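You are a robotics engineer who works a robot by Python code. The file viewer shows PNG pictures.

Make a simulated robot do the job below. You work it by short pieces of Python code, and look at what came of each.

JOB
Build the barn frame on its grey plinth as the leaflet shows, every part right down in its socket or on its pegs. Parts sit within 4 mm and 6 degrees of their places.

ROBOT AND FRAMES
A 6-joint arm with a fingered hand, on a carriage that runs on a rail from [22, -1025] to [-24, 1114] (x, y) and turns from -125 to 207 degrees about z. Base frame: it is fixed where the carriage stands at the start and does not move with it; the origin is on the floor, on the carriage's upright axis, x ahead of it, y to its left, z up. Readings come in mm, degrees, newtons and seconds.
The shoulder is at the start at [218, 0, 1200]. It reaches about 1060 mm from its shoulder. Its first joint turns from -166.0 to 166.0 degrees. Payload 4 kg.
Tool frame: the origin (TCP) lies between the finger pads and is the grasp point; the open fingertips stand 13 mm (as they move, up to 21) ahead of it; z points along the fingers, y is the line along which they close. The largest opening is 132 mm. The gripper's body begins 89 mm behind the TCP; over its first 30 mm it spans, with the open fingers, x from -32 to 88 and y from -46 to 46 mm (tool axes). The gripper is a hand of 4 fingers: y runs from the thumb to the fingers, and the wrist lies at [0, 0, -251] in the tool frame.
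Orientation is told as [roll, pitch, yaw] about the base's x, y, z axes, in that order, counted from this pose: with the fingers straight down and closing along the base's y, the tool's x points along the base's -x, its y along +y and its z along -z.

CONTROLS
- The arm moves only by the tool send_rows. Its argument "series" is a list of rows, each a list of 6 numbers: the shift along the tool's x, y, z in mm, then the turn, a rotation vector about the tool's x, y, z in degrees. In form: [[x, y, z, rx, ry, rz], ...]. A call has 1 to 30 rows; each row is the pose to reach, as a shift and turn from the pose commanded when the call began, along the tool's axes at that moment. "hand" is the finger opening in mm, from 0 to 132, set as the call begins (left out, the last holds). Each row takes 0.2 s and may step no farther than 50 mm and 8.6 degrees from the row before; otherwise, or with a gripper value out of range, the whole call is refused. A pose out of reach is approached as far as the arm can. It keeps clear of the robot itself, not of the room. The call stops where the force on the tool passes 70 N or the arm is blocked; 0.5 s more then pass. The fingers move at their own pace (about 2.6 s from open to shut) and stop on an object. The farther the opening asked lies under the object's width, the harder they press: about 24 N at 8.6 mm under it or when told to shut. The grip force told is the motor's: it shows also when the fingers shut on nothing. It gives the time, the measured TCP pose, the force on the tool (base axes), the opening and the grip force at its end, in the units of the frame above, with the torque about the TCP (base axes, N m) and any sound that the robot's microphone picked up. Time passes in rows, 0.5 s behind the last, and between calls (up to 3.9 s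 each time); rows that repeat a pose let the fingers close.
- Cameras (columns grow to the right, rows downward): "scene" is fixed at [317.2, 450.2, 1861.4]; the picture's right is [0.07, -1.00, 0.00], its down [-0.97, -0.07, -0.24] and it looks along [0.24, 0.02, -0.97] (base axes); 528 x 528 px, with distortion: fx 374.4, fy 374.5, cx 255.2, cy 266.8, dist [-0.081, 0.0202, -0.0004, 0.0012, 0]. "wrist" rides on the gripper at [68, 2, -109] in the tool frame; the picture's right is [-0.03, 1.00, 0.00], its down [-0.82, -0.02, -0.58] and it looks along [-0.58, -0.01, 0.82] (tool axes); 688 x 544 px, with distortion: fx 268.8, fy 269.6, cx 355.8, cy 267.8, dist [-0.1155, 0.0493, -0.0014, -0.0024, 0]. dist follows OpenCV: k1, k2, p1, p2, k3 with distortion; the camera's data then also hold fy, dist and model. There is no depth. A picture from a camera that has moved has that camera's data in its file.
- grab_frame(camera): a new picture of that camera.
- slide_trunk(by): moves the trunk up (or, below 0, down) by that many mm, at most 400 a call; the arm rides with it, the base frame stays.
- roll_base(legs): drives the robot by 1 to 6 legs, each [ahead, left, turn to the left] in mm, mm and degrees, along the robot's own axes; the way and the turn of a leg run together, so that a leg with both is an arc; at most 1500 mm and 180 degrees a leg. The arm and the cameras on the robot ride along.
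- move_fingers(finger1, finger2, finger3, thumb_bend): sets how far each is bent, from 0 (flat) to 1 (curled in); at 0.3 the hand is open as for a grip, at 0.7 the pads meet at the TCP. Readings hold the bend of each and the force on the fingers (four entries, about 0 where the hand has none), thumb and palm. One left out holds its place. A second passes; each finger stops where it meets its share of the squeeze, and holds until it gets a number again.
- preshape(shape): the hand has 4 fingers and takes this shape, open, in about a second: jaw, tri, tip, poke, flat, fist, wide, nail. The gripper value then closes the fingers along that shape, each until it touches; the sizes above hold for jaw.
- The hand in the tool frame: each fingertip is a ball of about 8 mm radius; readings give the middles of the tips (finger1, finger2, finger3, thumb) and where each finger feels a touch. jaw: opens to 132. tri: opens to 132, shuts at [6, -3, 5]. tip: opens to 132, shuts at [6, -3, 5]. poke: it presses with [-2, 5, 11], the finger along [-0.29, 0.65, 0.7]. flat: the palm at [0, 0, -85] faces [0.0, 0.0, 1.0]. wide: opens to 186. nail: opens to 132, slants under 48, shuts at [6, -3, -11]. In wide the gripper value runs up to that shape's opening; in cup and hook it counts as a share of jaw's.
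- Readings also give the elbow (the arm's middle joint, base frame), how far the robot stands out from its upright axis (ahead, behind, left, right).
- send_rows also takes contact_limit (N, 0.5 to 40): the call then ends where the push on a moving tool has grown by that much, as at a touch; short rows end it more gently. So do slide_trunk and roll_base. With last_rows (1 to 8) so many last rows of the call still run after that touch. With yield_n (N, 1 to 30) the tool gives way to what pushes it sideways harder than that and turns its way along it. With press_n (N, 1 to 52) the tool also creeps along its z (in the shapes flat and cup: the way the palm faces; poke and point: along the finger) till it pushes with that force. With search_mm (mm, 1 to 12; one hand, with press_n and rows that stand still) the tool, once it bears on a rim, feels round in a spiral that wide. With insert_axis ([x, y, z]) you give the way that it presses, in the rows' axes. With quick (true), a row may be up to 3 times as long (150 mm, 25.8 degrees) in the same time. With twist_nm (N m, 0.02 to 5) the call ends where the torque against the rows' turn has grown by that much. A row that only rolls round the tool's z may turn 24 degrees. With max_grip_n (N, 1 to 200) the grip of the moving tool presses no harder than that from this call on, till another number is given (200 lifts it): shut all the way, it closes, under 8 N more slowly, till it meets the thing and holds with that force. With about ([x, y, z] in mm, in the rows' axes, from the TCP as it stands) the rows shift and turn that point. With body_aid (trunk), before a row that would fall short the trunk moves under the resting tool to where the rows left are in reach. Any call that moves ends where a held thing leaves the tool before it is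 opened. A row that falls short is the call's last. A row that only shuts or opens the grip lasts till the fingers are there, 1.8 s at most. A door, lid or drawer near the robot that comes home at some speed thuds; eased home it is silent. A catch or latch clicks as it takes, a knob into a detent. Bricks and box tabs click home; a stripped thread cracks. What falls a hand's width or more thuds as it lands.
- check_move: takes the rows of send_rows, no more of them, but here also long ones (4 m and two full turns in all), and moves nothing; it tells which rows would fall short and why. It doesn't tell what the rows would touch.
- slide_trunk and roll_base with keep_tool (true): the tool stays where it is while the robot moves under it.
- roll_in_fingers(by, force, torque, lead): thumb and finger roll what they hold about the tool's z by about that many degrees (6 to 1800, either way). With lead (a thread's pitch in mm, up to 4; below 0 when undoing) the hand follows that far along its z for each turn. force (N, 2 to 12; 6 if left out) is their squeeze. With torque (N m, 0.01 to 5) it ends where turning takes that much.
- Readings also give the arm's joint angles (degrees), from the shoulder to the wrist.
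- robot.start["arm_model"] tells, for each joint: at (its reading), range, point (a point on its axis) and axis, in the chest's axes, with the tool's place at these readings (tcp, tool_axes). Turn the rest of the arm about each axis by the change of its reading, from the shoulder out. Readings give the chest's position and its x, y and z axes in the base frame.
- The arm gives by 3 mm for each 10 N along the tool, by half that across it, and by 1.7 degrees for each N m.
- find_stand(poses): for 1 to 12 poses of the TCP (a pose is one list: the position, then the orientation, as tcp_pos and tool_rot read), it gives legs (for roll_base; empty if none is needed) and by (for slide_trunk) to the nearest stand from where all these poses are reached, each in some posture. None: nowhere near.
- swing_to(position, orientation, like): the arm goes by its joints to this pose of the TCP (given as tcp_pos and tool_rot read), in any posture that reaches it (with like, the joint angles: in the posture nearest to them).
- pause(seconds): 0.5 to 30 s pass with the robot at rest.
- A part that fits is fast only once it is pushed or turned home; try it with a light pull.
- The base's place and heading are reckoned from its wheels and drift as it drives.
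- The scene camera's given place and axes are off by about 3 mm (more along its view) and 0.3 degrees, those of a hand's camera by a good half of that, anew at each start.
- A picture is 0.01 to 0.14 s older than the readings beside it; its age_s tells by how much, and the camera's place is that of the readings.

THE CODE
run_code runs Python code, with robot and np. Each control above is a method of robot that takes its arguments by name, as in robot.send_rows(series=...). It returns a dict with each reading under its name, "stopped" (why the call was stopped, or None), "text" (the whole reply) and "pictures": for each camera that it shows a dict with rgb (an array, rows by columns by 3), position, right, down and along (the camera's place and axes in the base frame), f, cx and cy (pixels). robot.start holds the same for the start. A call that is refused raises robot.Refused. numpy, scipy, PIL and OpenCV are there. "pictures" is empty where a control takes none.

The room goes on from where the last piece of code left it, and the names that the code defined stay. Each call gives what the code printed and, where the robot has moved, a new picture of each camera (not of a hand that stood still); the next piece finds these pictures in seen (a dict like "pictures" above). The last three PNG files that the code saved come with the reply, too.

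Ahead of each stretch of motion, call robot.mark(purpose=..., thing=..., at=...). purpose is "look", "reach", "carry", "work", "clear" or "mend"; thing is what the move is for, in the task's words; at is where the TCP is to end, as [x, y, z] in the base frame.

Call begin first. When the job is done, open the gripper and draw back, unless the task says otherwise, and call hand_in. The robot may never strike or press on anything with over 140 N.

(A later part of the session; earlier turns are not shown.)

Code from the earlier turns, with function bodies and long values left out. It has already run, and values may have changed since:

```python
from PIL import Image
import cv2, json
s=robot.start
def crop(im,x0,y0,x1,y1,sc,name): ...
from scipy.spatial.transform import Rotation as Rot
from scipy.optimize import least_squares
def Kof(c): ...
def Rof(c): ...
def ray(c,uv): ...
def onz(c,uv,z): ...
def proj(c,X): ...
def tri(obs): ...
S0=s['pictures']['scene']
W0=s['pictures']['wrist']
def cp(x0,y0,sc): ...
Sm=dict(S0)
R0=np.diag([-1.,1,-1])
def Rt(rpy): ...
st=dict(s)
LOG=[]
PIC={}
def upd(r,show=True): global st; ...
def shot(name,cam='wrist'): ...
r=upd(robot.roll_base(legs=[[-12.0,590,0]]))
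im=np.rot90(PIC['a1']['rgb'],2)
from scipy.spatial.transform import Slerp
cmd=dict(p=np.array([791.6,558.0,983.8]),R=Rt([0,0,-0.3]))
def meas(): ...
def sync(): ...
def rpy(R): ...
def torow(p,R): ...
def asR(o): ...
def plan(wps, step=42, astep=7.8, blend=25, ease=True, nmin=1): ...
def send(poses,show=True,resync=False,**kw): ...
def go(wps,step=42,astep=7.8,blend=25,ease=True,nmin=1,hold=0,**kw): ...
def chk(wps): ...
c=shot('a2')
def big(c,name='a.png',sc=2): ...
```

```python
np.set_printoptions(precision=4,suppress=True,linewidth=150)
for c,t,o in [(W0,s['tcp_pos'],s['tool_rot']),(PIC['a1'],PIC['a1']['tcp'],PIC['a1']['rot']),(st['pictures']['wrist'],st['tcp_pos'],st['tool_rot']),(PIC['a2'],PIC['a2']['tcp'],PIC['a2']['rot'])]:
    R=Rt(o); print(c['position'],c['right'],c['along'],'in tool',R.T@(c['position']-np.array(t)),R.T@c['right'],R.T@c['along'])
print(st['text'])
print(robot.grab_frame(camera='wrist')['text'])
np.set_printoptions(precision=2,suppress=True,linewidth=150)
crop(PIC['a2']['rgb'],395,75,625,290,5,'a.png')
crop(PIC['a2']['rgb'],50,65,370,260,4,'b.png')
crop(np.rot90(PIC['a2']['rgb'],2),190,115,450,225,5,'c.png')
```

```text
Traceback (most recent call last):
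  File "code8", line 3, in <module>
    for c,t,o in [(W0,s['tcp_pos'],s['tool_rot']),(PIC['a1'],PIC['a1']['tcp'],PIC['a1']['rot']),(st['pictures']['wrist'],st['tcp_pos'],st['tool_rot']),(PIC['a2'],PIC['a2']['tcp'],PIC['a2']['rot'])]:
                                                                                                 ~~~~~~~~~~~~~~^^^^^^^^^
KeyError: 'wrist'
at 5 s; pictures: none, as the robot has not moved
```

```python
for c,t,o in [(W0,s['tcp_pos'],s['tool_rot']),(PIC['a1'],PIC['a1']['tcp'],PIC['a1']['rot']),(seen['wrist'],st['tcp_pos'],st['tool_rot']),(PIC['a2'],PIC['a2']['tcp'],PIC['a2']['rot'])]:
    R=Rt(o); print(c['position'],c['right'],c['along'],'in tool',R.T@(c['position']-np.array(t)),R.T@c['right'],R.T@c['along'])
print(st['text'])
g=robot.grab_frame(camera='wrist');print(g['text'],g['taken'])
np.set_printoptions(precision=2,suppress=True,linewidth=150)
crop(PIC['a2']['rgb'],395,75,625,290,5,'a.png')
crop(PIC['a2']['rgb'],50,65,370,260,4,'b.png')
crop(np.rot90(PIC['a2']['rgb'],2),190,115,450,225,5,'c.png')
```

```text
[ 736.9  -22.6 1093.2] [ 0.0263  0.9997 -0.0003] [ 0.5784 -0.0155 -0.8157] in tool [  67.6037    1.89   -110.0035] [-0.0246  0.9997 -0.0014] [-0.5784 -0.0131  0.8157]
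[ 724.8  559.7 1093.2] [ 0.0296  0.9995 -0.001 ] [ 0.5773 -0.0178 -0.8163] in tool [  66.8187    1.4492 -108.8168] [-0.0244  0.9996  0.001 ] [-0.576  -0.0148  0.8173]
[ 493.   690.6 1068.6] [ 0.0301  0.9995 -0.0017] [ 0.5789 -0.0188 -0.8151] in tool [  67.1393    3.5465 -109.035 ] [-0.0249  0.9996  0.0018] [-0.5761 -0.0158  0.8171]
[ 493.   690.6 1068.6] [ 0.0301  0.9995 -0.0017] [ 0.5789 -0.0188 -0.8151] in tool [  67.1393    3.5465 -109.035 ] [-0.0249  0.9996  0.0018] [-0.5761 -0.0158  0.8171]
clock: 5.5
tcp_pos: [560.5, 686.7, 959.8]
tool_rot: [0.0, -0.2, -0.3]
wrist_force: [-0.8, 0.4, 0.2]
wrist_torque: [0.01, -0.01, 0.0]
finger_gap: 131.8
grip_force: 0.0
shape: jaw
bend: [0.3, 0.3, 0.3, 0.3]
finger forces: [0.1, 0.0, 0.0, 0.0, 0.0, 0.0]
fingertips: [[18.1, 74.2, 4.6], [-18.4, 74.3, 4.2], [-18.0, -74.4, 4.7], [17.6, -74.5, 4.8]]
joint angles: [-16.4, 26.6, 0.0, 137.2, -0.4, 16.0, -73.2]
elbow: [421.1, 648.5, 1560.5]
joints allow a turn about the tool's z of: [240.0, -100.0]
trunk travel left (down, up): [-515.0, 114.0]
robot x, y, heading: [-15.0, 587.0, -0.2]
stands out: [628.0, 300.0, 761.0, 1844.0]
chest position: [205.6, 585.1, 1199.7]
chest axes: [[1.0, -0.005, -0.0001], [0.005, 1.0, 0.0], [0.0001, 0.0, 1.0]]
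taken
at 5 s; pictures: a.png, b.png, c.png
```

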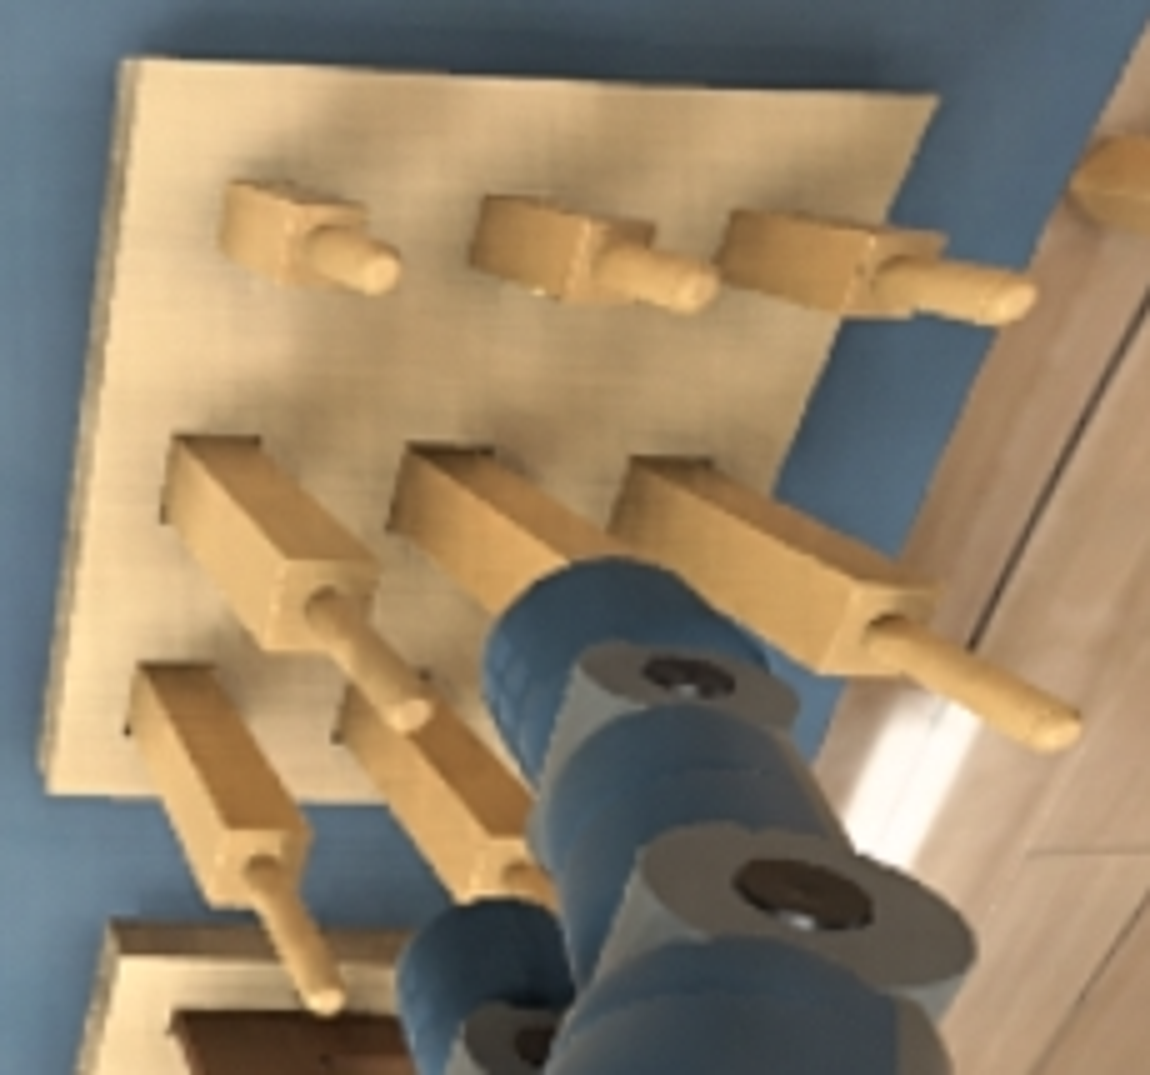

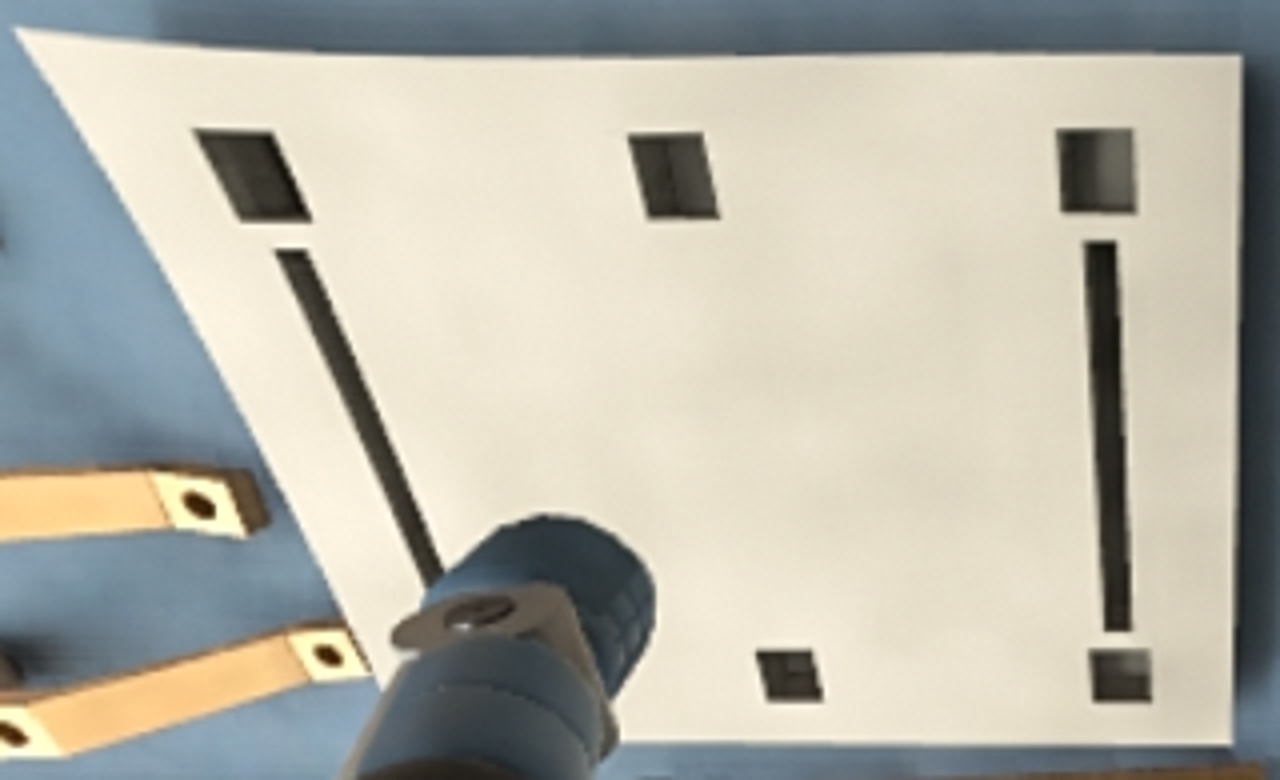

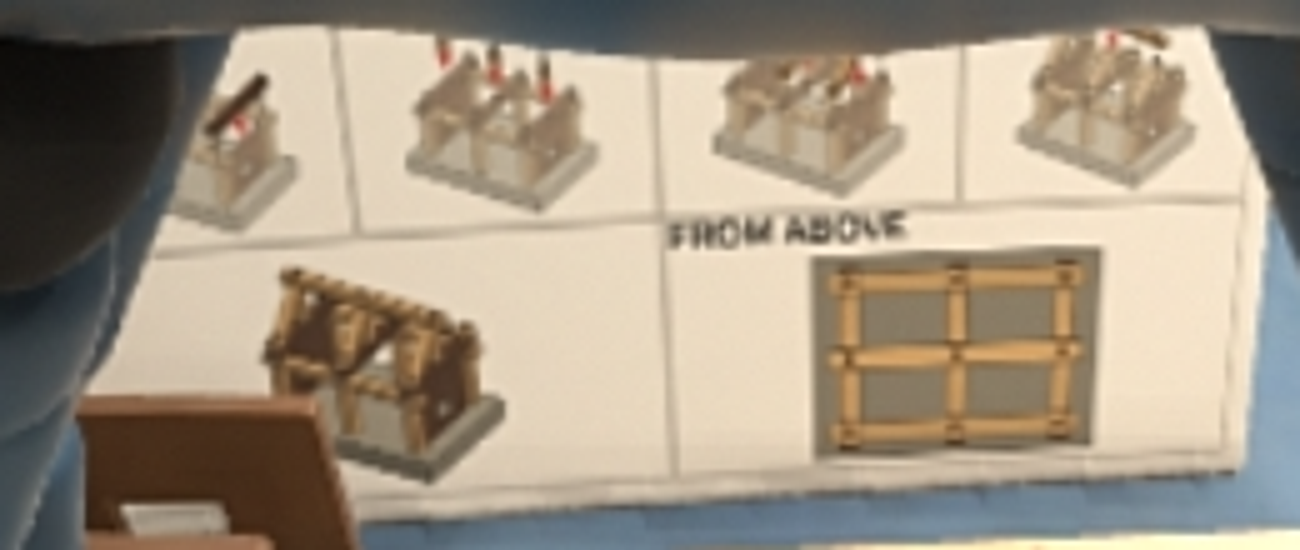

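```python
A2=PIC['a2'];A1=PIC['a1']
q=cp(95,175,9); w=cp(395,75,5)
tips={'K1':(w(383,272),q(430,921)),'K2':(w(700,289),q(250,900)),'K3':(w(1018,300),q(84,882)),'P1':(w(412,712),q(408,711)),'P3':(w(1060,733),q(60,671)),'P4':(w(325,1000),q(438,536))}
for k,(a,b) in tips.items(): print(k,*tri([(A2,a),(S0,b)]))
w=cp(50,65,4); q=cp(170,185,8)
socks={'nr':([(192,128),(273,130),(313,222),(240,222)],q(715,886)),'nm':([(627,133),(703,132),(720,218),(647,220)],q(432,857)),'nl':([(1057,128),(1134,128),(1137,213),(1061,212)],q(148,829)),
 'fm':([(755,650),(813,649),(824,701),(767,702)],q(477,494)),'fl':([(1089,649),(1149,649),(1152,702),(1093,701)],q(203,467))}
for k,(cs,b) in socks.items():
    a=np.mean([w(*x) for x in cs],0); print(k,*tri([(A2,a),(S0,b)]))
    print(onz(A2,[w(*x) for x in cs],765))
b=cp(0,0,2)
def r180(u,v): return np.array([687,543])-b(u,v)
for a,bb in [(r180(442,941),b(704,532)),(r180(638,931),b(561,540)),(r180(438,857),b(719,576)),(r180(620,836),b(585,589)),(r180(475,757),b(705,628)),(r180(642,749),b(579,634))]:
    print(*tri([(A1,a),(A2,bb)]))
```

```text
K1 [527.77 790.94 814.66] [array([0.3, 0.4]), array([0.1, 0.1])]
K2 [531.36 852.81 809.67] [array([0. , 0.6]), array([0. , 0.2])]
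K3 [532.02 904.68 819.61] [array([ 0., -0.]), array([-0., -0.])]
P1 [581.61 785.21 877.13] [array([ 2.6, -1.3]), array([ 0.7, -0.4])]
P3 [588.03 899.26 874.52] [array([ 1.2, -1.4]), array([ 0.2, -0.4])]
P4 [636.96 781.92 879.68] [array([ 3.5, -0.3]), array([ 1.1, -0.1])]
nr [503.43 452.14 776.88] [array([0.3, 1. ]), array([-0.1,  0.3])]
[[493.41 433.76 765.  ]
 [493.8  453.01 765.  ]
 [513.35 451.66 765.  ]
 [512.97 432.79 765.  ]]
nm [507.24 556.47 778.37] [array([0. , 0.5]), array([-0. ,  0.1])]
[[497.53 541.36 765.  ]
 [498.35 560.61 765.  ]
 [517.67 559.5  765.  ]
 [517.02 540.15 765.  ]]
nl [509.88 660.29 786.38] [array([ 0.1, -0.5]), array([ 0.1, -0.1])]
[[501.9  648.78 765.  ]
 [502.61 667.68 765.  ]
 [521.75 667.02 765.  ]
 [520.79 647.73 765.  ]]
fm [646.03 550.98 777.19] [array([0.7, 1.5]), array([0.2, 0.6])]
[[640.77 535.73 765.  ]
 [641.2  554.81 765.  ]
 [660.03 553.83 765.  ]
 [659.7  534.51 765.  ]]
fl [649.1  654.99 778.74] [array([1.2, 1.7]), array([0.4, 0.7])]
[[644.45 642.82 765.  ]
 [645.05 661.64 765.  ]
 [664.01 661.28 765.  ]
 [663.06 642.23 765.  ]]
[714.57 678.08 751.62] [array([-0.8, -0.5]), array([0.6, 0.4])]
[718.13 572.96 751.96] [array([-0.6, -0.4]), array([0.4, 0.2])]
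[755.2  687.73 752.14] [array([-0.6, -0.4]), array([0.4, 0.3])]
[765.59 582.78 752.01] [array([-0.6, -0.4]), array([0.5, 0.2])]
[812.33 674.9  750.27] [array([-0.6, -0.4]), array([0.4, 0.3])]
[815.35 569.21 751.96] [array([-0.8, -0.4]), array([0.6, 0.3])]
at 5 s; pictures: none, as the robot has not moved
```

```python
from scipy.ndimage import map_coordinates, gaussian_filter1d
def samp(c,X,order=1):
    uv=proj(c,X); im=np.asarray(c['rgb'],float)
    return np.stack([map_coordinates(im[:,:,k],[uv[:,1],uv[:,0]],order=order,mode='constant') for k in range(3)],-1)
def ortho(c,z,x0,x1,y0,y1,res=.25):
    # picture as seen from above, x up, y to the left
    xs=np.arange(x1,x0,-res); ys=np.arange(y1,y0,-res); Y,X=np.meshgrid(ys,xs)
    P=np.c_[X.ravel(),Y.ravel(),np.full(X.size,z)]; uv=proj(c,P).astype(np.float32)
    return cv2.remap(np.asarray(c['rgb']).astype(np.uint8),uv[:,0].reshape(X.shape),uv[:,1].reshape(X.shape),cv2.INTER_CUBIC)
def gray(c,X):
    uv=proj(c,X)
    if 'g' not in c: c['g']=np.asarray(c['rgb'],float)@np.array([.45,.4,.15])
    return map_coordinates(c['g'],[uv[:,1],uv[:,0]],order=3,mode='nearest',prefilter=False)
def fithole(c,X,r=4.5,search=5):
    X=np.array(X,float); an=np.linspace(0,2*np.pi,32,endpoint=False); U=np.c_[np.cos(an),np.sin(an),0*an]
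    if search>0:
        g=np.arange(-search,search+.01,.5); C=np.array([[a,b,0] for a in g for b in g])+X
        sc=gray(c,(C[:,None]+U*(r+1.5)).reshape(-1,3)).reshape(len(C),-1).mean(1)-gray(c,(C[:,None]+U*(r-1.5)).reshape(-1,3)).reshape(len(C),-1).mean(1)
        X=C[np.argmax(sc)]
    for it in range(3):
        rs=np.arange(r-2.6,r+2.6,.1); G=gray(c,(X+U[:,None]*rs[None,:,None]).reshape(-1,3)).reshape(len(an),-1)
        D=np.gradient(gaussian_filter1d(G,2,axis=1),axis=1); k=D.argmax(1); wt=np.sqrt(np.clip(D.max(1),0,None)); wt/=wt.max()+1e-9
        E=X[:2]+U[:,:2]*rs[k][:,None]
        f=least_squares(lambda p:(np.linalg.norm(E-p[:2],axis=1)-p[2])*wt,[X[0],X[1],r],loss='soft_l1',f_scale=.2); X[:2]=f.x[:2]
    return X,f.x[2],np.sqrt(np.mean(f.fun**2))
def fitrect(c,X,yaw,hx,hy,w=2.5,sign=1,frac=.7):
    X=np.array(X,float)
    for it in range(3):
        a=np.radians(yaw); ex=np.array([np.cos(a),np.sin(a),0]); ey=np.array([-np.sin(a),np.cos(a),0]); off=[];sl=[];ww=[]
        for n,t,h,l in [(ex,ey,hx,hy),(-ex,-ey,hx,hy),(ey,-ex,hy,hx),(-ey,ex,hy,hx)]:
            ts=np.linspace(-l*frac,l*frac,15); ds=np.arange(h-w,h+w,.1)
            G=gray(c,(X+t*ts[:,None,None]+n*ds[None,:,None]).reshape(-1,3)).reshape(len(ts),-1)
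            D=sign*np.gradient(gaussian_filter1d(G,2,axis=1),axis=1); e=ds[D.argmax(1)]
            f=least_squares(lambda p:e-p[0]-p[1]*ts,[np.median(e),0],loss='soft_l1',f_scale=.2).x; off.append(f[0]); sl.append(-f[1]); ww.append(l**2)
        X=X+ex*(off[0]-off[1])/2+ey*(off[2]-off[3])/2; hx=(off[0]+off[1])/2; hy=(off[2]+off[3])/2; yaw+=np.degrees(np.average(sl,weights=ww))
    return X,yaw,2*hx,2*hy
PIC['S']=Sm; PIC['W0']=dict(W0)
OBS=[]  # (picture, feature, uv)
def addhole(pn,fn,X,r=4.5,search=5):
    Y,rr,e=fithole(PIC[pn],X,r,search); OBS[:]=[o for o in OBS if not(o[0]==pn and o[1]==fn)]; OBS.append((pn,fn,proj(PIC[pn],Y)[0])); print(pn,fn,Y,round(2*rr,2),round(e,2)); return Y
def addsock(pn,fn,X,yaw=-2.2,h=9.4,w=2.5):
    Y,ya,a,b=fitrect(PIC[pn],X,yaw,h,h,w); OBS[:]=[o for o in OBS if not(o[0]==pn and o[1]==fn)]; OBS.append((pn,fn,proj(PIC[pn],Y)[0])); print(pn,fn,Y,np.round([ya,a,b],2)); return Y
q=cp(80,80,4)
sp={'L3l':(458,469),'L3m':(589,471),'L3r':(721,474),'L2l':(434,533),'L2m':(566,528),'L2r':(699,524),'L1l':(440,582),'L1m':(574,585),'L1r':(709,589),
'T3l':(819,435),'T3m':(907,436),'T3r':(993,437),'T2l':(837,528),'T2m':(925,541),'T2r':(1014,553),'T1l':(864,599),'T1m':(954,605),'T1r':(1044,611),
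'R3l':(822,693),'R3r':(1005,699),'R2l':(837,762),'R2r':(1018,806),'R1l':(871,864),'R1r':(1058,869)}
X0={}
for k,v in sp.items(): X0[k]=addhole('S',k,onz(Sm,q(*v),752)[0],search=2)
for k,v in {'R3m':(922,679),'R2m':(937,770),'R1m':(976,856)}.items(): X0[k]=addhole('S',k,onz(Sm,q(*v),795)[0],search=2)
for k,v in zip(['fl','fm','fr','nl','nm','nr'],[(460,654),(598,667),(736,681),(434,833),(575,848),(717,863)]): X0[k]=addsock('S',k,onz(Sm,q(*v),770)[0],w=4)
for k in ['T1r','T1m','T2r','T2m','T3r','T3m','T3l']: addhole('W0',k,X0[k])
for k in [k for k in sp if k[0] in 'LT' and k!='T3m']: addhole('a1',k,X0[k]+[-3,-5,0])
for k in ['L1l','L1m','L2l','L2m','L3l','L3m','T1r','T1m','T2r','R1l','R2l','R3l','R3r']: addhole('a2',k,X0[k]+[-3,-5,0])
for k in ['fl','fm','nl','nm','nr']:
    a=np.mean([cp(50,65,4)(*x) for x in socks[k][0]],0); addsock('a2',k,onz(A2,a,770)[0])
```

```text
S L3l [814.52 680.85 752.  ] 7.51 0.13
S L3m [818.78 575.33 752.  ] 7.59 0.24
S L3r [823.25 469.59 752.  ] 7.34 0.15
S L2l [758.2  693.82 752.  ] 7.09 0.11
S L2m [768.87 589.06 752.  ] 7.19 0.12
S L2r [779.42 483.89 752.  ] 7.18 0.16
S L1l [716.71 684.2  752.  ] 7.31 0.15
S L1m [720.87 578.16 752.  ] 7.31 0.09
S L1r [724.93 472.9  752.  ] 7.52 0.1
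S T3l [862.67 392.27 752.  ] 7.46 0.18
S T3m [867.5  321.41 752.  ] 7.32 0.17
S T3r [871.89 251.52 752.  ] 7.55 0.13
S T2l [783.19 373.83 752.  ] 7.64 0.26
S T2m [777.48 303.74 752.  ] 7.61 0.15
S T2r [771.83 233.46 752.  ] 7.79 0.08
S T1l [724.93 350.19 752.  ] 7.46 0.14
S T1m [724.82 279.49 752.  ] 7.54 0.08
S T1r [724.87 209.15 752.  ] 7.33 0.12
S R3l [645.81 379.86 752.  ] 7.31 0.21
S R3r [650.21 238.98 752.  ] 7.31 0.14
S R2l [591.69 365.81 752.  ] 7.41 0.16
S R2r [566.62 227.25 752.  ] 7.68 0.19
S R1l [514.57 336.72 752.  ] 7.36 0.15
S R1r [520.45 196.09 752.  ] 7.9 0.17
S R3m [648.82 308.8  795.  ] 7.49 0.26
S R2m [580.13 295.58 795.  ] 8.13 0.25
S R1m [518.45 265.6  795.  ] 7.22 0.11
S fl [653.5  658.65 770.  ] [-2.22 17.97 18.7 ]
S fm [649.41 552.29 770.  ] [-2.76 18.7  17.05]
S fr [646.33 446.93 770.  ] [-1.   18.76 18.36]
S nl [512.22 663.45 770.  ] [-3.97 19.29 18.59]
S nm [509.11 557.37 770.  ] [ 0.7  18.36 18.21]
S nr [504.91 452.13 770.  ] [-0.81 18.53 18.56]
W0 T1r [721.73 207.19 752.  ] 8.65 0.12
W0 T1m [722.24 277.08 752.  ] 8.79 0.17
W0 T2r [768.67 230.9  752.  ] 8.52 0.16
W0 T2m [774.5  300.57 752.  ] 8.47 0.14
W0 T3r [867.91 248.   752.  ] 8.34 0.13
W0 T3m [863.9  317.58 752.  ] 8.25 0.14
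W0 T3l [859.58 387.25 752.  ] 8.31 0.16
a1 L3l [811.77 674.97 752.  ] 8.64 0.19
a1 L3m [815.71 569.79 752.  ] 8.28 0.1
a1 L3r [819.32 464.08 752.  ] 8.24 0.12
a1 L2l [755.79 688.45 752.  ] 8.5 0.15
a1 L2m [765.79 583.52 752.  ] 8.29 0.07
a1 L2r [776.15 478.48 752.  ] 8.14 0.14
a1 L1l [714.64 678.78 752.  ] 8.78 0.09
a1 L1m [718.28 573.25 752.  ] 8.21 0.06
a1 L1r [721.85 467.78 752.  ] 8.38 0.09
a1 T3l [858.45 386.65 752.  ] 7.96 0.1
a1 T3r [867.25 245.5  752.  ] 8.2 0.15
a1 T2l [778.68 368.55 752.  ] 8.65 0.14
a1 T2m [772.99 298.19 752.  ] 8.44 0.13
a1 T2r [767.38 227.68 752.  ] 8.42 0.16
a1 T1l [720.8  344.81 752.  ] 8.59 0.07
a1 T1m [720.46 273.96 752.  ] 8.68 0.13
a1 T1r [720.01 203.23 752.  ] 8.52 0.19
a2 L1l [714.8  677.56 752.  ] 8.18 0.17
a2 L1m [718.85 572.38 752.  ] 8.02 0.18
a2 L2l [755.7  687.27 752.  ] 7.8 0.21
a2 L2m [765.92 582.58 752.  ] 7.41 0.29
a2 L3l [811.05 673.73 752.  ] 7.39 0.34
a2 L3m [815.32 568.59 752.  ] 7.31 0.3
a2 T1r [721.53 202.58 752.  ] 8.07 0.24
a2 T1m [721.19 273.52 752.  ] 7.74 0.18
a2 T2r [767.88 226.92 752.  ] 8.08 0.15
a2 R1l [512.66 333.25 752.  ] 9.07 0.16
a2 R2l [589.89 362.31 752.  ] 8.83 0.13
a2 R3l [642.94 376.21 752.  ] 8.38 0.19
a2 R3r [646.57 234.97 752.  ] 7.84 0.26
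a2 fl [651.63 652.79 770.  ] [-1.72 18.98 18.9 ]
a2 fm [648.33 547.01 770.  ] [-1.08 18.65 18.59]
a2 nl [511.61 658.3  770.  ] [-2.18 18.74 18.57]
a2 nm [507.46 552.67 770.  ] [-2.87 18.97 18.79]
a2 nr [503.44 446.71 770.  ] [-2.28 19.21 18.66]
at 5 s; pictures: none, as the robot has not moved
```

```python
CAL=dict(w=np.zeros(6),s=np.zeros(6),b=np.zeros(3))
def corr(c,d):
    R=Rof(c); o=dict(c); o['position']=np.array(c['position'])+R.T@d[:3]; R2=Rot.from_rotvec(np.radians(d[3:])).as_matrix().T@R
    o['right'],o['down'],o['along']=R2; return o
def iswrist(c): return c['f']<300
def cc(c):
    if isinstance(c,str): c=PIC[c]
    return corr(c,CAL['w'] if iswrist(c) else CAL['s'])
ZG={'L':lambda k:k[0]=='L','T':lambda k:k[0]=='T' ,'Re':lambda k:k[0]=='R' and k[-1]!='m','Rm':lambda k:k[0]=='R' and k[-1]=='m','sock':lambda k:k in('fl','fm','fr','nl','nm','nr')}
def BA(show=True,extra=None):
    fs=sorted({o[1] for o in OBS}); pn=sorted({o[0] for o in OBS}); 
    by={p:([fs.index(o[1]) for o in OBS if o[0]==p],np.array([o[2] for o in OBS if o[0]==p])) for p in pn}
    def un(x): return x[:6],x[6:12],x[12:12+6*len(pn)].reshape(-1,6),x[12+6*len(pn):].reshape(-1,3)
    def res(x,parts=False):
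        w,sc,pp,X=un(x); out=[w/np.array([1.5,1.5,1.5,.2,.2,.2]),sc/np.array([6,6,6,.5,.5,.5])]; pr={}
        for i,p in enumerate(pn):
            c=PIC[p]; c=corr(c,(w if iswrist(c) else sc)+pp[i]); e=proj(c,X[by[p][0]])-by[p][1]; pr[p]=e
            out.append(e.ravel()/(.25 if iswrist(c) else .2))
            out.append(pp[i]/(np.array([4,4,4,.4,.4,.4]) if p=='W0' else np.array([.3,.3,.3,.04,.04,.04]) if iswrist(c) else 1e-2))
        for g,f in ZG.items():
            z=np.array([X[i,2] for i,k in enumerate(fs) if f(k)])
            if len(z): out.append((z-z.mean())/.15)
        out.append(((X-np.array([X0[k] for k in fs]))/40).ravel())
        D={k:X[i] for i,k in enumerate(fs)}
        for r_ in ['R1','R2','R3']: out.append(((D[r_+'l']+D[r_+'r'])/2-D[r_+'m'])[:2]/.3)
        if extra: out.append(extra(D))
        return pr if parts else np.concatenate(out)
    x0=np.r_[CAL['w'],CAL['s'],np.zeros(6*len(pn)),np.array([X0[k] for k in fs]).ravel()]
    f=least_squares(res,x0,loss='soft_l1',f_scale=1.5,max_nfev=30); w,sc,pp,X=un(f.x); CAL['w']=w;CAL['s']=sc; CAL['pp']={p:pp[i] for i,p in enumerate(pn)}
    sd=np.sqrt(np.diag(np.linalg.pinv(f.jac.T@f.jac)))
    for i,k in enumerate(fs): X0[k]=X[i].copy()
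    if show:
        print('w',w,'+-',sd[:6],'\ns',sc)
        for p,e in res(f.x,True).items(): print(p,'rms',np.round(np.sqrt((e**2).mean()),2),'max',np.round(abs(e).max(),2),CAL['pp'][p])
    return {k:sd[12+6*len(pn):].reshape(-1,3)[i] for i,k in enumerate(fs)}
sd=BA()
for k in X0: print(k,X0[k],sd[k])
d=lambda a,b:round(float(np.linalg.norm((X0[a]-X0[b])[:2])),2)
print([d(f'L{i}l',f'L{i}r') for i in (1,2,3)],[d(f'T{i}l',f'T{i}r') for i in (1,2,3)],[d(f'R{i}l',f'R{i}r') for i in (1,2,3)],d('fl','fr'),d('nl','nr'),d('fl','nl'),d('fm','nm'))
```

```text
w [ 0.13 -0.1  -0.24 -0.25  0.19 -0.02] +- [1.45 1.45 1.45 0.11 0.11 0.1 ] 
s [ 0.15 -4.08  5.   -0.23  0.14  0.16]
S rms 0.06 max 0.22 [ 0. -0.  0. -0.  0.  0.]
W0 rms 0.02 max 0.05 [-0.71  0.8  -0.39  0.08  0.08 -0.05]
a1 rms 0.05 max 0.1 [-0.05 -0.06  0.11  0.   -0.    0.  ]
a2 rms 0.08 max 0.2 [ 0.06  0.06 -0.11 -0.01  0.01 -0.  ]
L3l [812.42 675.58 753.81] [1.7  1.68 1.65]
L3m [816.52 570.73 753.81] [1.69 1.66 1.65]
L3r [820.41 465.67 753.82] [1.7  1.7  1.65]
L2l [756.64 688.87 753.81] [1.66 1.65 1.65]
L2m [766.85 584.43 753.82] [1.65 1.63 1.65]
L2r [777.31 479.95 753.81] [1.66 1.67 1.65]
L1l [715.67 679.12 753.81] [1.64 1.63 1.64]
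L1m [719.58 574.1  753.82] [1.62 1.62 1.64]
L1r [723.32 469.24 753.81] [1.64 1.66 1.65]
T3l [859.43 388.77 754.12] [1.8  1.73 1.76]
T3m [863.92 318.69 754.15] [1.84 1.82 1.77]
T3r [868.18 248.95 754.15] [1.85 1.87 1.77]
T2l [780.09 370.85 754.14] [1.71 1.69 1.76]
T2m [774.53 301.13 754.13] [1.74 1.76 1.76]
T2r [768.95 231.27 754.12] [1.77 1.85 1.76]
T1l [722.59 347.39 754.14] [1.69 1.7  1.76]
T1m [722.36 277.23 754.11] [1.73 1.78 1.76]
T1r [722.15 207.27 754.14] [1.77 1.88 1.77]
R3l [645.05 377.13 751.72] [1.69 1.68 1.77]
R3r [648.81 236.37 751.75] [1.75 1.89 1.77]
R2l [591.8  363.35 751.71] [1.67 1.7  1.77]
R2r [565.72 225.1  751.72] [1.81 1.9  1.77]
R1l [514.66 334.57 751.71] [1.67 1.75 1.77]
R1r [519.78 194.24 751.72] [1.83 1.96 1.77]
R3m [646.91 306.77 798.41] [1.72 1.76 2.37]
R2m [578.74 294.16 798.42] [1.71 1.77 2.38]
R1m [517.26 264.39 798.42] [1.73 1.82 2.38]
fl [652.56 654.18 771.59] [1.68 1.59 1.77]
fm [649.13 548.77 771.59] [1.67 1.61 1.77]
fr [645.2  443.87 771.59] [1.75 1.73 1.78]
nl [512.7  659.45 771.59] [1.58 1.57 1.78]
nm [508.87 554.34 771.59] [1.58 1.6  1.77]
nr [505.01 449.29 771.6 ] [1.61 1.74 1.77]
[210.02, 209.93, 210.07] [140.12, 140.03, 140.1] [140.42, 140.69, 140.81] 210.44 210.3 139.95 140.37
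at 5 s; pictures: none, as the robot has not moved
```

```python
SC=cc('S');C2=cc('a2');C1=cc('a1')
q=cp(95,175,9); w=cp(395,75,5)
for a,b in [(w(131,58),q(563,1060)),(w(940,96),q(74,1000)),(w(50,795),q(643,588))]: print('rack',*tri([(C2,a),(SC,b)]))
for k,(a,b) in tips.items(): print(k,*tri([(C2,a),(SC,b)]))
for z in (756,762,767):
    print(z,onz(C2,[w(173,435),w(261,436),w(161,522),w(408,443),w(494,446),w(387,530),w(630,456),w(712,458),w(138,662),w(215,663),w(126,735)],z)[:,:2].ravel())
for z in (840,845,850):
    print(z,onz(C2,[w(290,560),w(378,562),w(268,650),w(852,582),w(940,585),w(815,672),w(228,830),w(307,831),w(210,905)],z)[:,:2].ravel())
```

```text
rack [496.85 755.94 753.63] [array([-0.7,  0.3]), array([-0.2,  0.1])]
rack [504.78 922.43 759.5 ] [array([0. , 0.4]), array([0. , 0.1])]
rack [663.3  749.46 754.75] [array([-1. , -0.4]), array([-0.4, -0.2])]
K1 [521.22 773.27 859.14] [array([-0.8, -1.2]), array([-0.2, -0.3])]
K2 [528.28 839.42 832.78] [array([0. , 0.4]), array([0. , 0.1])]
K3 [530.22 892.96 834.99] [array([-0. ,  0.2]), array([0., 0.])]
P1 [578.43 778.98 888.04] [array([-0.3,  0.1]), array([-0.1,  0. ])]
P3 [585.04 889.74 884.82] [array([-0.2,  0.2]), array([-0. ,  0.1])]
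P4 [636.04 778.94 882.72] [array([ 0.2, -0. ]), array([ 0.1, -0. ])]
756 [570.97 772.52 571.27 793.01 591.06 771.92 572.83 828.03 573.44 848.87 593.23 827.12 575.6  882.8  576.01 903.31 626.26 770.06 626.8  789.66 646.26
 769.07]
762 [569.47 770.95 569.77 791.04 589.17 770.36 571.3  825.39 571.9  845.84 591.31 824.51 574.01 879.11 574.42 899.23 623.7  768.54 624.22 787.76 643.32
 767.57]
767 [568.22 769.64 568.51 789.41 587.6  769.06 570.02 823.2  570.61 843.31 589.7  822.32 572.69 876.04 573.09 895.83 621.57 767.27 622.08 786.18 640.87
 766.32]
840 [571.57 773.95 571.99 790.01 588.38 772.63 575.88 881.3  576.64 898.69 593.5  881.39 626.05 770.7  626.6  786.85 643.66 769.63]
845 [569.84 772.13 570.26 787.84 586.29 770.84 574.07 877.14 574.8  894.14 591.3  877.23 623.14 768.96 623.68 784.75 640.37 767.9 ]
850 [568.12 770.31 568.53 785.67 584.2  769.04 572.25 872.97 572.97 889.6  589.1  873.06 620.22 767.21 620.75 782.65 637.07 766.18]
at 5 s; pictures: none, as the robot has not moved
```

```python
robot.mark(purpose='reach',thing='first post in the rack',at=[575,782,925])
r=upd(robot.preshape(shape='tip')); print(r['fingertips'],r['bend'])
c=shot('t0')
r=go([([570,790,925],-2.2)],hand=40,step=25); print(r['fingertips'],r['bend'])
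c=shot('a3'); big(c)
big(PIC['t0'],'b.png',1)
```

```text
stop: None | tcp [560.5, 686.9, 959.8] [0.0, 0.1, -0.3] | F [-0.3, 0.9, 0.4] T [-0.01, -0.06, -0.02] | gap 131.8 grip 0.2 | t 6.4
[[18.1, 74.2, 4.6], [-18.4, 74.3, 4.2], [-18.0, -74.4, 4.7], [17.6, -74.5, 4.8]] [0.3, 0.3, 0.3, 0.3]
stop: None | tcp [571.7, 790.5, 925.4] [-0.1, 0.2, -2.0] | F [0.9, -0.4, -0.4] T [-0.01, -0.01, -0.01] | gap 55.6 grip 0.0 | t 8.0
   > joints allow a turn about the tool's z of: [230.0, -110.0]
   meas-cmd [1.7 0.5 0.4] [-0.09  0.2   0.2 ]
[[18.3, 31.0, 5.9], [-17.9, 31.0, 5.4], [-18.6, -30.4, 5.4], [18.6, -40.9, 6.2]] [0.56, 0.56, 0.56, 0.51]
at 8 s; pictures: scene, wrist, a.png, b.png
```

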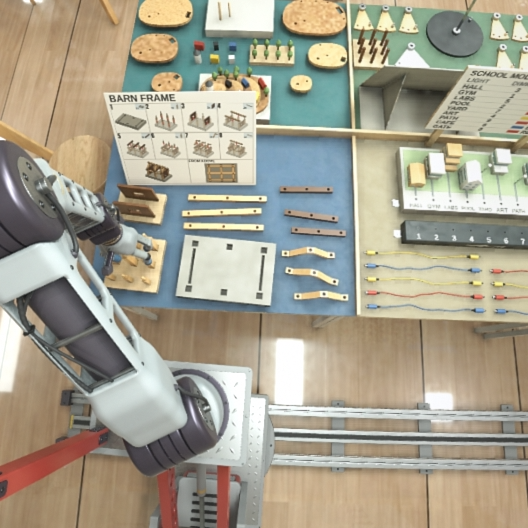

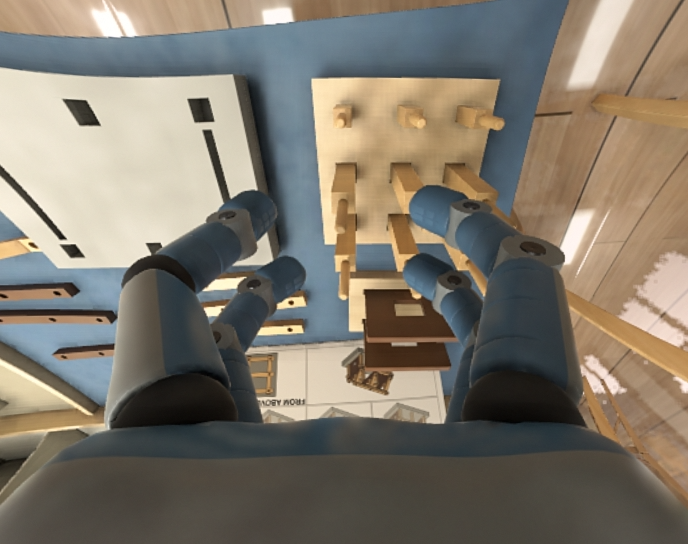

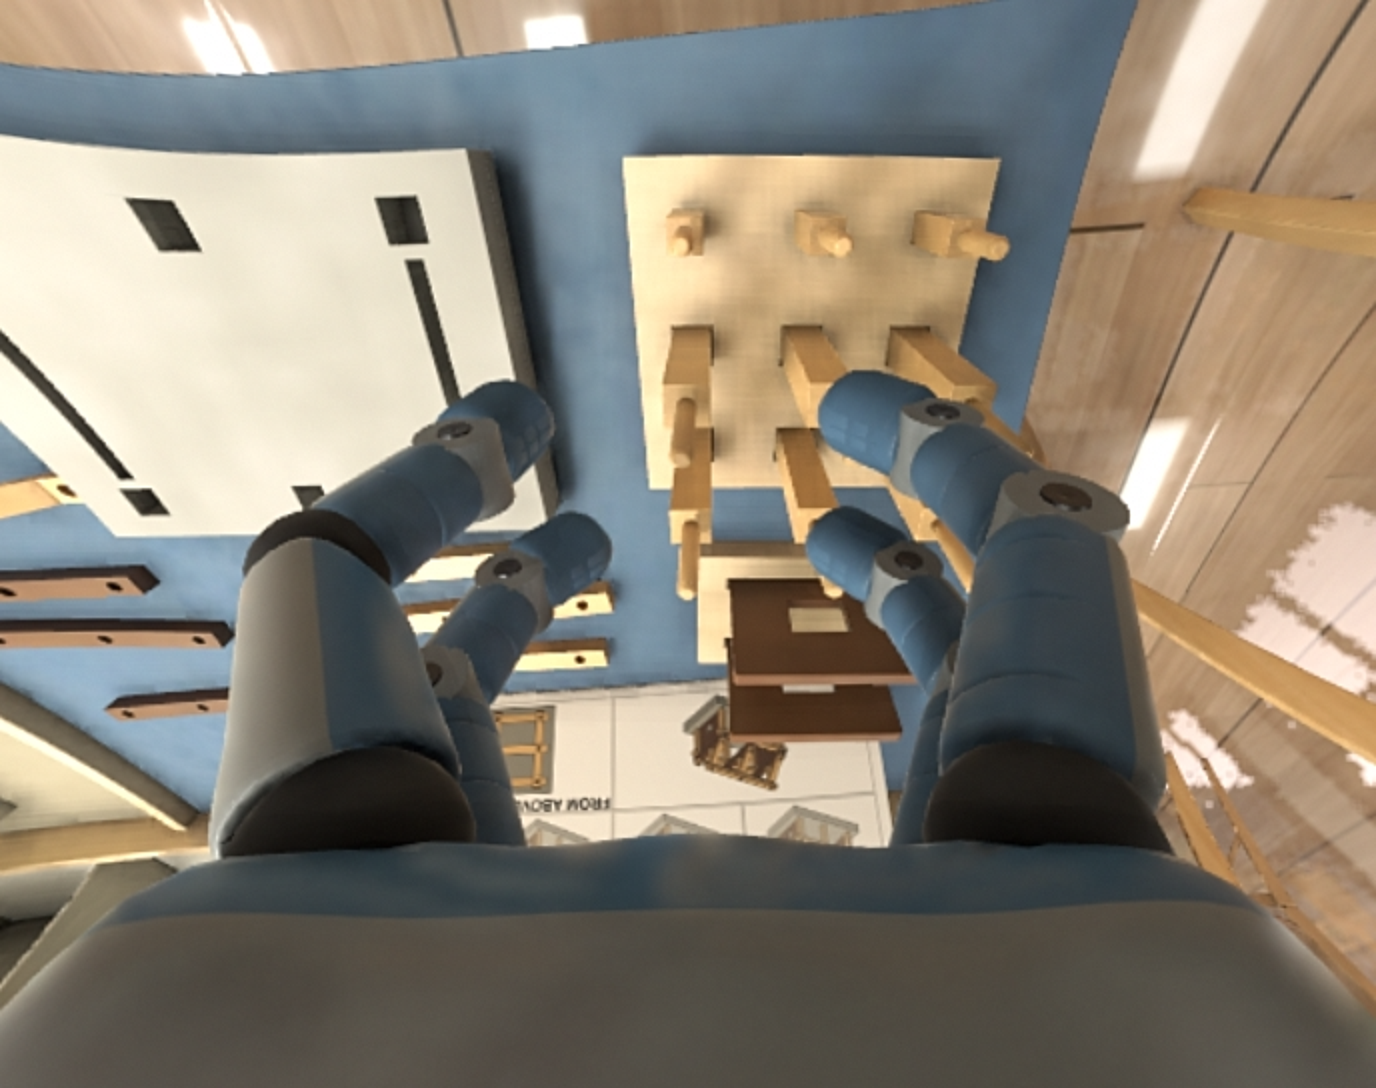

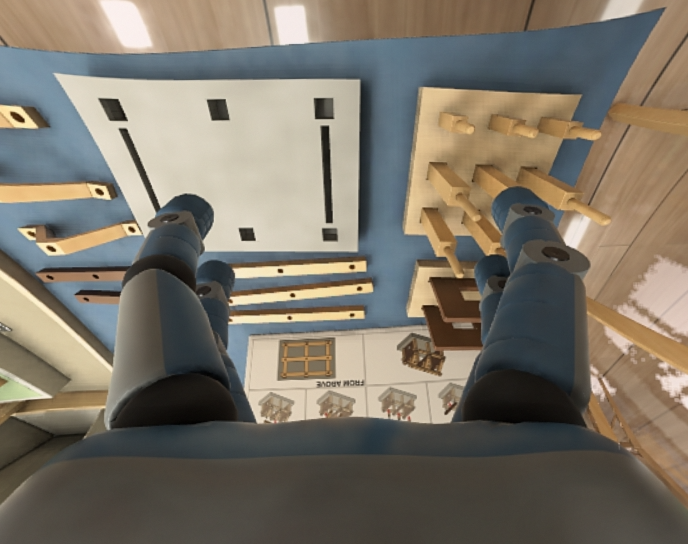

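```python
def mount(names):
    P=[];Q=[]
    for n in names:
        c=PIC[n]; R=Rt(c['rot']); P.append(R.T@(c['position']-c['tcp'])); Q.append(Rof(c)@R)
    return np.mean(P,0),Rot.from_matrix(Q).mean().as_matrix(),np.std(P,0)
PIC['W0']['tcp']=np.array(s['tcp_pos']);PIC['W0']['rot']=np.array(s['tool_rot'])
MP,MR,sdv=mount(['W0','a1','a2','t0','a3']); print(MP,MR,sdv)
def toolcam(c,cal=True):
    o=dict(c); o['position']=MP; o['right'],o['down'],o['along']=MR; return cc(o) if cal else o
def pose_of(c):
    R=Rof(c).T@MR; return np.array(c['position'])-R@MP,R
def onx(c,uv,x):
    d=ray(c,uv); P=np.array(c['position']); t=(x-P[0])/d[:,0]; return P+d*t[:,None]
T=toolcam(PIC['a3']); b=cp(0,0,2)
print(proj(T,PIC['a3']['tips'])*2)
for x in (27,29,31): print(x,onx(T,[b(1065,496),b(942,411),b(455,430)],x),onx(T,[b(1112,508),b(1062,420),b(340,437)],x))
for x in (-9,-7,-5): print(x,onx(T,[b(905,559),b(503,569),b(432,674)],x))
print('outline',onx(T,[b(1128,520),b(1140,620),b(1165,790),b(990,540),b(945,760),b(820,420),b(870,372),b(246,570),b(212,840),b(392,583),b(470,820)],18))
g=robot.grab_frame(camera='wrist')['pictures']['wrist']; print(g['position'],PIC['a3']['position'])
crop(g['rgb'],300,60,560,380,4,'a.png')
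```

```text
[  67.53    2.37 -108.68] [[-0.03  1.    0.  ]
 [-0.82 -0.02 -0.58]
 [-0.58 -0.01  0.82]] [0.59 0.89 1.1 ]
[[839.42 417.31]
 [824.76 545.77]
 [595.19 552.44]
 [527.78 422.91]]
27 [[ 27.    54.41 -43.28]
 [ 27.    46.94 -11.07]
 [ 27.   -47.6  -15.03]] [[ 27.    59.75 -46.77]
 [ 27.    69.5  -15.56]
 [ 27.   -70.61 -16.16]]
29 [[ 29.    51.86 -46.5 ]
 [ 29.    44.76 -15.87]
 [ 29.   -45.15 -19.63]] [[ 29.    56.94 -49.82]
 [ 29.    66.21 -20.14]
 [ 29.   -67.02 -20.71]]
31 [[ 31.    49.31 -49.72]
 [ 31.    42.58 -20.67]
 [ 31.   -42.69 -24.24]] [[ 31.    54.13 -52.86]
 [ 31.    62.92 -24.72]
 [ 31.   -63.43 -25.26]]
-9 [[ -9.    45.79 -11.88]
 [ -9.   -47.85 -12.68]
 [ -9.   -51.9  -44.04]]
-7 [[ -7.    44.66 -14.4 ]
 [ -7.   -46.54 -15.19]
 [ -7.   -50.48 -45.73]]
-5 [[ -5.    43.53 -16.93]
 [ -5.   -45.23 -17.69]
 [ -5.   -49.06 -47.41]]
outline [[ 18.    72.89 -36.89]
 [ 18.    59.01 -60.48]
 [ 18.    46.04 -83.55]
 [ 18.    45.84 -41.68]
 [ 18.    25.26 -79.23]
 [ 18.    26.27   5.77]
 [ 18.    46.22  38.91]
 [ 18.   -72.92 -45.94]
 [ 18.   -45.57 -86.72]
 [ 18.   -46.45 -49.51]
 [ 18.   -21.61 -84.71]]
[ 503.8  794.5 1032.3] [ 503.6  794.7 1032.3]
at 8 s; pictures: a.png
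```

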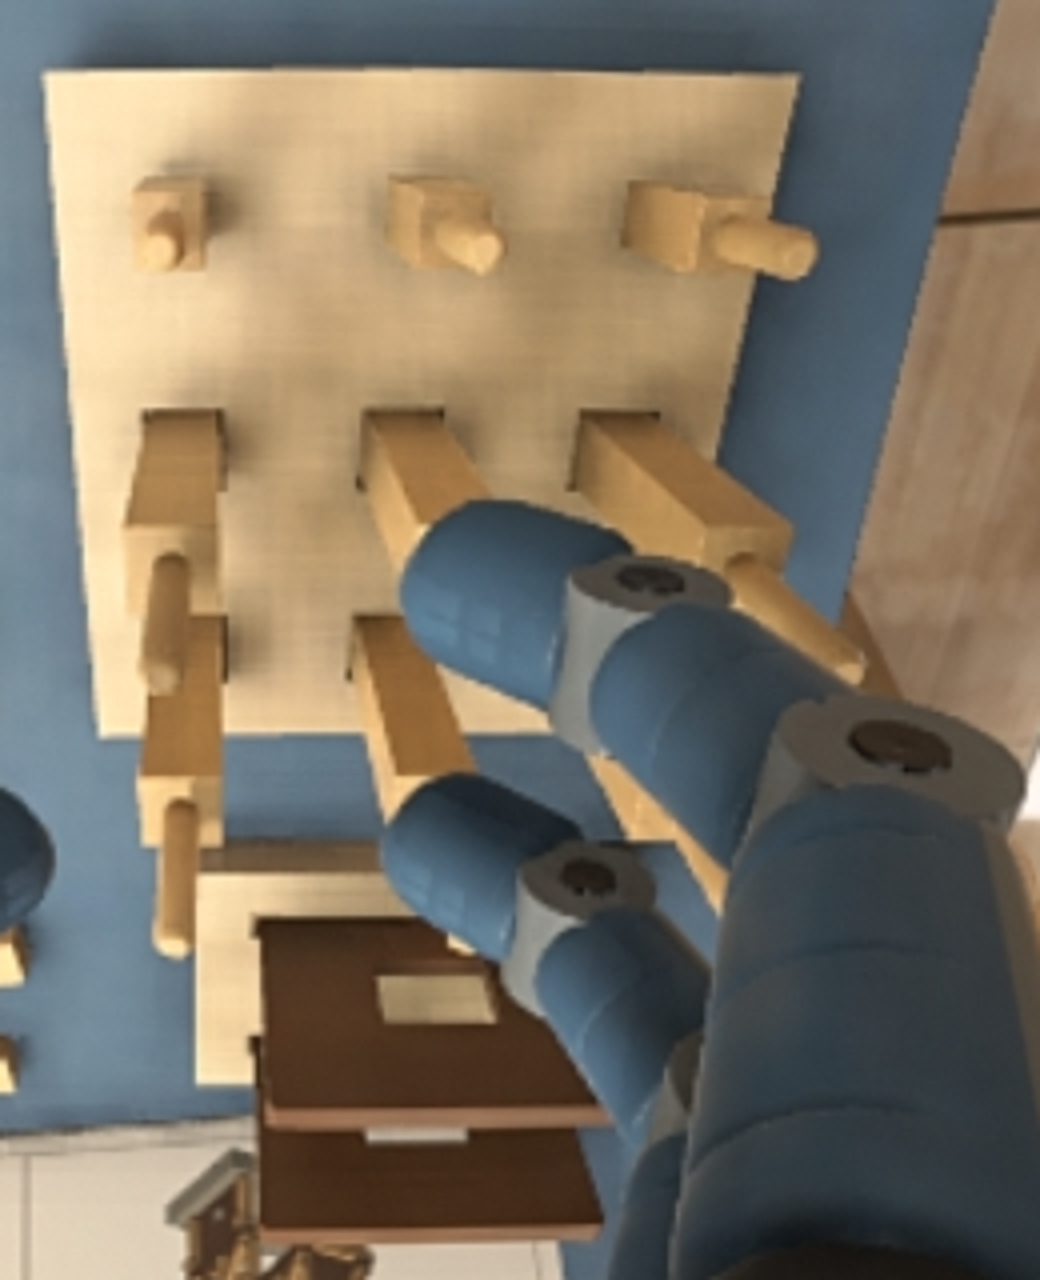

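```python
c=shot('a3'); 
for k in ['nl','nm','fr']: addsock('a3',k,X0[k])
for k in ['L2l','L3l','T1r','T1m','T2r','T2m','T3r','R2l']: addhole('a3',k,X0[k],search=2)
BA()
C2=cc('a2');C3=cc('a3');SC=cc('S')
w=cp(395,75,5); v=cp(300,60,4)
pp={'rackA':(w(131,58),v(44,72)),'rackB':(w(940,96),v(800,73)),'rackC':(w(50,795),v(99,738)),
'P1s--':(w(173,435),v(141,409)),'P1s-+':(w(261,436),v(222,409)),'P2s--':(w(408,443),v(363,408)),'P2s-+':(w(494,446),v(444,408)),'P2s+-':(w(387,530),v(357,490)),'P3s--':(w(630,456),v(580,410)),'P3s-+':(w(712,458),v(660,410)),
'P1t--':(w(290,560),v(124,524)),'P1t-+':(w(378,562),v(217,526)),'P3t--':(w(852,582),v(704,528)),'P3t-+':(w(940,585),v(793,528)),'P4t--':(w(228,830),v(138,776)),'P4t-+':(w(307,831),v(221,777)),'P4t+-':(w(210,905),v(144,845)),
'P1tip':(w(412,712),v(161,678)),'P3tip':(w(1062,733),v(848,664)),'P4tip':(w(325,1000),v(173,944)),'K1tip':(w(383,272),v(161,252)),'K2tip':(w(700,289),v(485,251)),'K3tip':(w(1020,300),v(803,253)),
'K2t--':(w(592,220),v(420,198)),'K3t--':(w(873,232),v(704,196)),'K3t+-':(w(843,316),v(693,272)),'K3b--':(w(733,211),v(628,181)),'K3b+-':(w(712,283),v(622,246)),'K2b--':(w(486,196),v(391,177))}
for k,(a,b) in pp.items(): print(k,*tri([(C2,a),(C3,b)]))
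```

```text
a3 nl [510.94 658.73 771.59] [-1.83 18.55 18.59]
a3 nm [506.57 554.07 771.59] [-3.39 18.32 18.49]
a3 fr [641.03 443.54 771.59] [-1.58 18.44 18.15]
a3 L2l [752.78 687.68 753.81] 7.62 0.21
a3 L3l [807.72 674.06 753.81] 7.91 0.21
a3 T1r [725.17 205.05 754.14] 12.42 0.26
a3 T1m [717.46 277.75 754.11] 8.11 0.46
a3 T2r [764.46 231.56 754.12] 6.58 0.74
a3 T2m [769.41 301.68 754.13] 8.43 0.18
a3 T3r [862.11 249.09 754.15] 8.45 0.41
a3 R2l [589.86 365.43 751.71] 8.54 0.64
w [ 0.12 -0.39 -0.45 -0.2   0.16 -0.16] +- [1.44 1.48 1.47 0.1  0.1  0.09] 
s [ 0.61 -6.65  3.83 -0.39  0.16  0.06]
S rms 0.11 max 0.56 [ 0. -0.  0. -0.  0.  0.]
W0 rms 0.06 max 0.12 [-1.21  1.58  0.28  0.08  0.22  0.  ]
a1 rms 0.13 max 0.49 [-0.07 -0.17  0.14  0.    0.01  0.01]
a2 rms 0.25 max 1.24 [-0.14 -0.18  0.14 -0.01  0.    0.02]
a3 rms 1.26 max 4.27 [ 0.24  0.41 -0.37 -0.   -0.01 -0.05]
rackA [495.63 756.02 753.52] [array([ 0. , -0.3]), array([0. , 0.3])]
rackB [503.18 919.02 762.62] [array([ 0.1, -0.2]), array([-0.1,  0.2])]
rackC [659.21 749.11 761.75] [array([-0. , -0.1]), array([0. , 0.1])]
P1s-- [568.18 770.64 761.18] [array([ 0.1, -0.6]), array([0. , 0.7])]
P1s-+ [568.69 790.49 762.04] [array([ 0. , -0.2]), array([0. , 0.3])]
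P2s-- [570.34 825.02 761.46] [array([ 0. , -0.2]), array([-0. ,  0.2])]
P2s-+ [570.69 844.74 762.93] [array([ 0., -0.]), array([-0.,  0.])]
P2s+- [590.   823.42 763.21] [array([ 0., -0.]), array([0., 0.])]
P3s-- [573.25 879.43 760.3 ] [array([ 0. , -0.2]), array([-0. ,  0.2])]
P3s-+ [573.96 900.15 759.51] [array([ 0., -0.]), array([-0. ,  0.1])]
P1t-- [569.25 772.68 842.2 ] [array([ 0. , -0.9]), array([0.1, 1.1])]
P1t-+ [570.85 789.49 840.17] [array([ 0. , -0.3]), array([0. , 0.4])]
P3t-- [575.19 881.16 839.42] [array([-0. ,  0.1]), array([-0. , -0.1])]
P3t-+ [576.06 899.07 838.81] [array([-0.,  0.]), array([ 0., -0.])]
P4t-- [623.43 769.61 841.76] [array([-0.1, -0.7]), array([0.1, 0.8])]
P4t-+ [626.02 786.86 838.96] [array([-0. , -0.3]), array([0. , 0.3])]
P4t+- [641.72 768.93 840.82] [array([-0.1, -0.5]), array([0.1, 0.5])]
P1tip [578.94 780.58 884.3 ] [array([-0. , -0.5]), array([0.1, 0.6])]
P3tip [582.86 889.41 884.22] [array([ 0. , -1.4]), array([0.1, 1.8])]
P4tip [633.63 777.73 883.76] [array([-0.1, -0.7]), array([0.1, 0.8])]
K1tip [524.59 783.08 835.09] [array([ 0. , -0.1]), array([0. , 0.1])]
K2tip [526.87 837.13 835.36] [array([-0. ,  0.1]), array([ 0. , -0.1])]
K3tip [528.82 891.41 836.27] [array([ 0.1, -0.2]), array([-0.1,  0.2])]
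K2t-- [520.13 830.35 808.06] [array([-0.2,  0.7]), array([ 0.1, -0.8])]
K3t-- [522.14 885.18 805.17] [array([-0.1,  0.1]), array([ 0. , -0.2])]
K3t+- [535.57 884.71 806.41] [array([ 0.1, -0.2]), array([-0. ,  0.2])]
K3b-- [522.35 883.75 764.1 ] [array([ 0. , -0.1]), array([-0. ,  0.1])]
K3b+- [535.77 883.99 764.27] [array([ 0.1, -0.3]), array([-0.1,  0.4])]
K2b-- [519.91 831.06 761.98] [array([ 0. , -0.2]), array([-0. ,  0.2])]
at 8 s; pictures: none, as the robot has not moved
```

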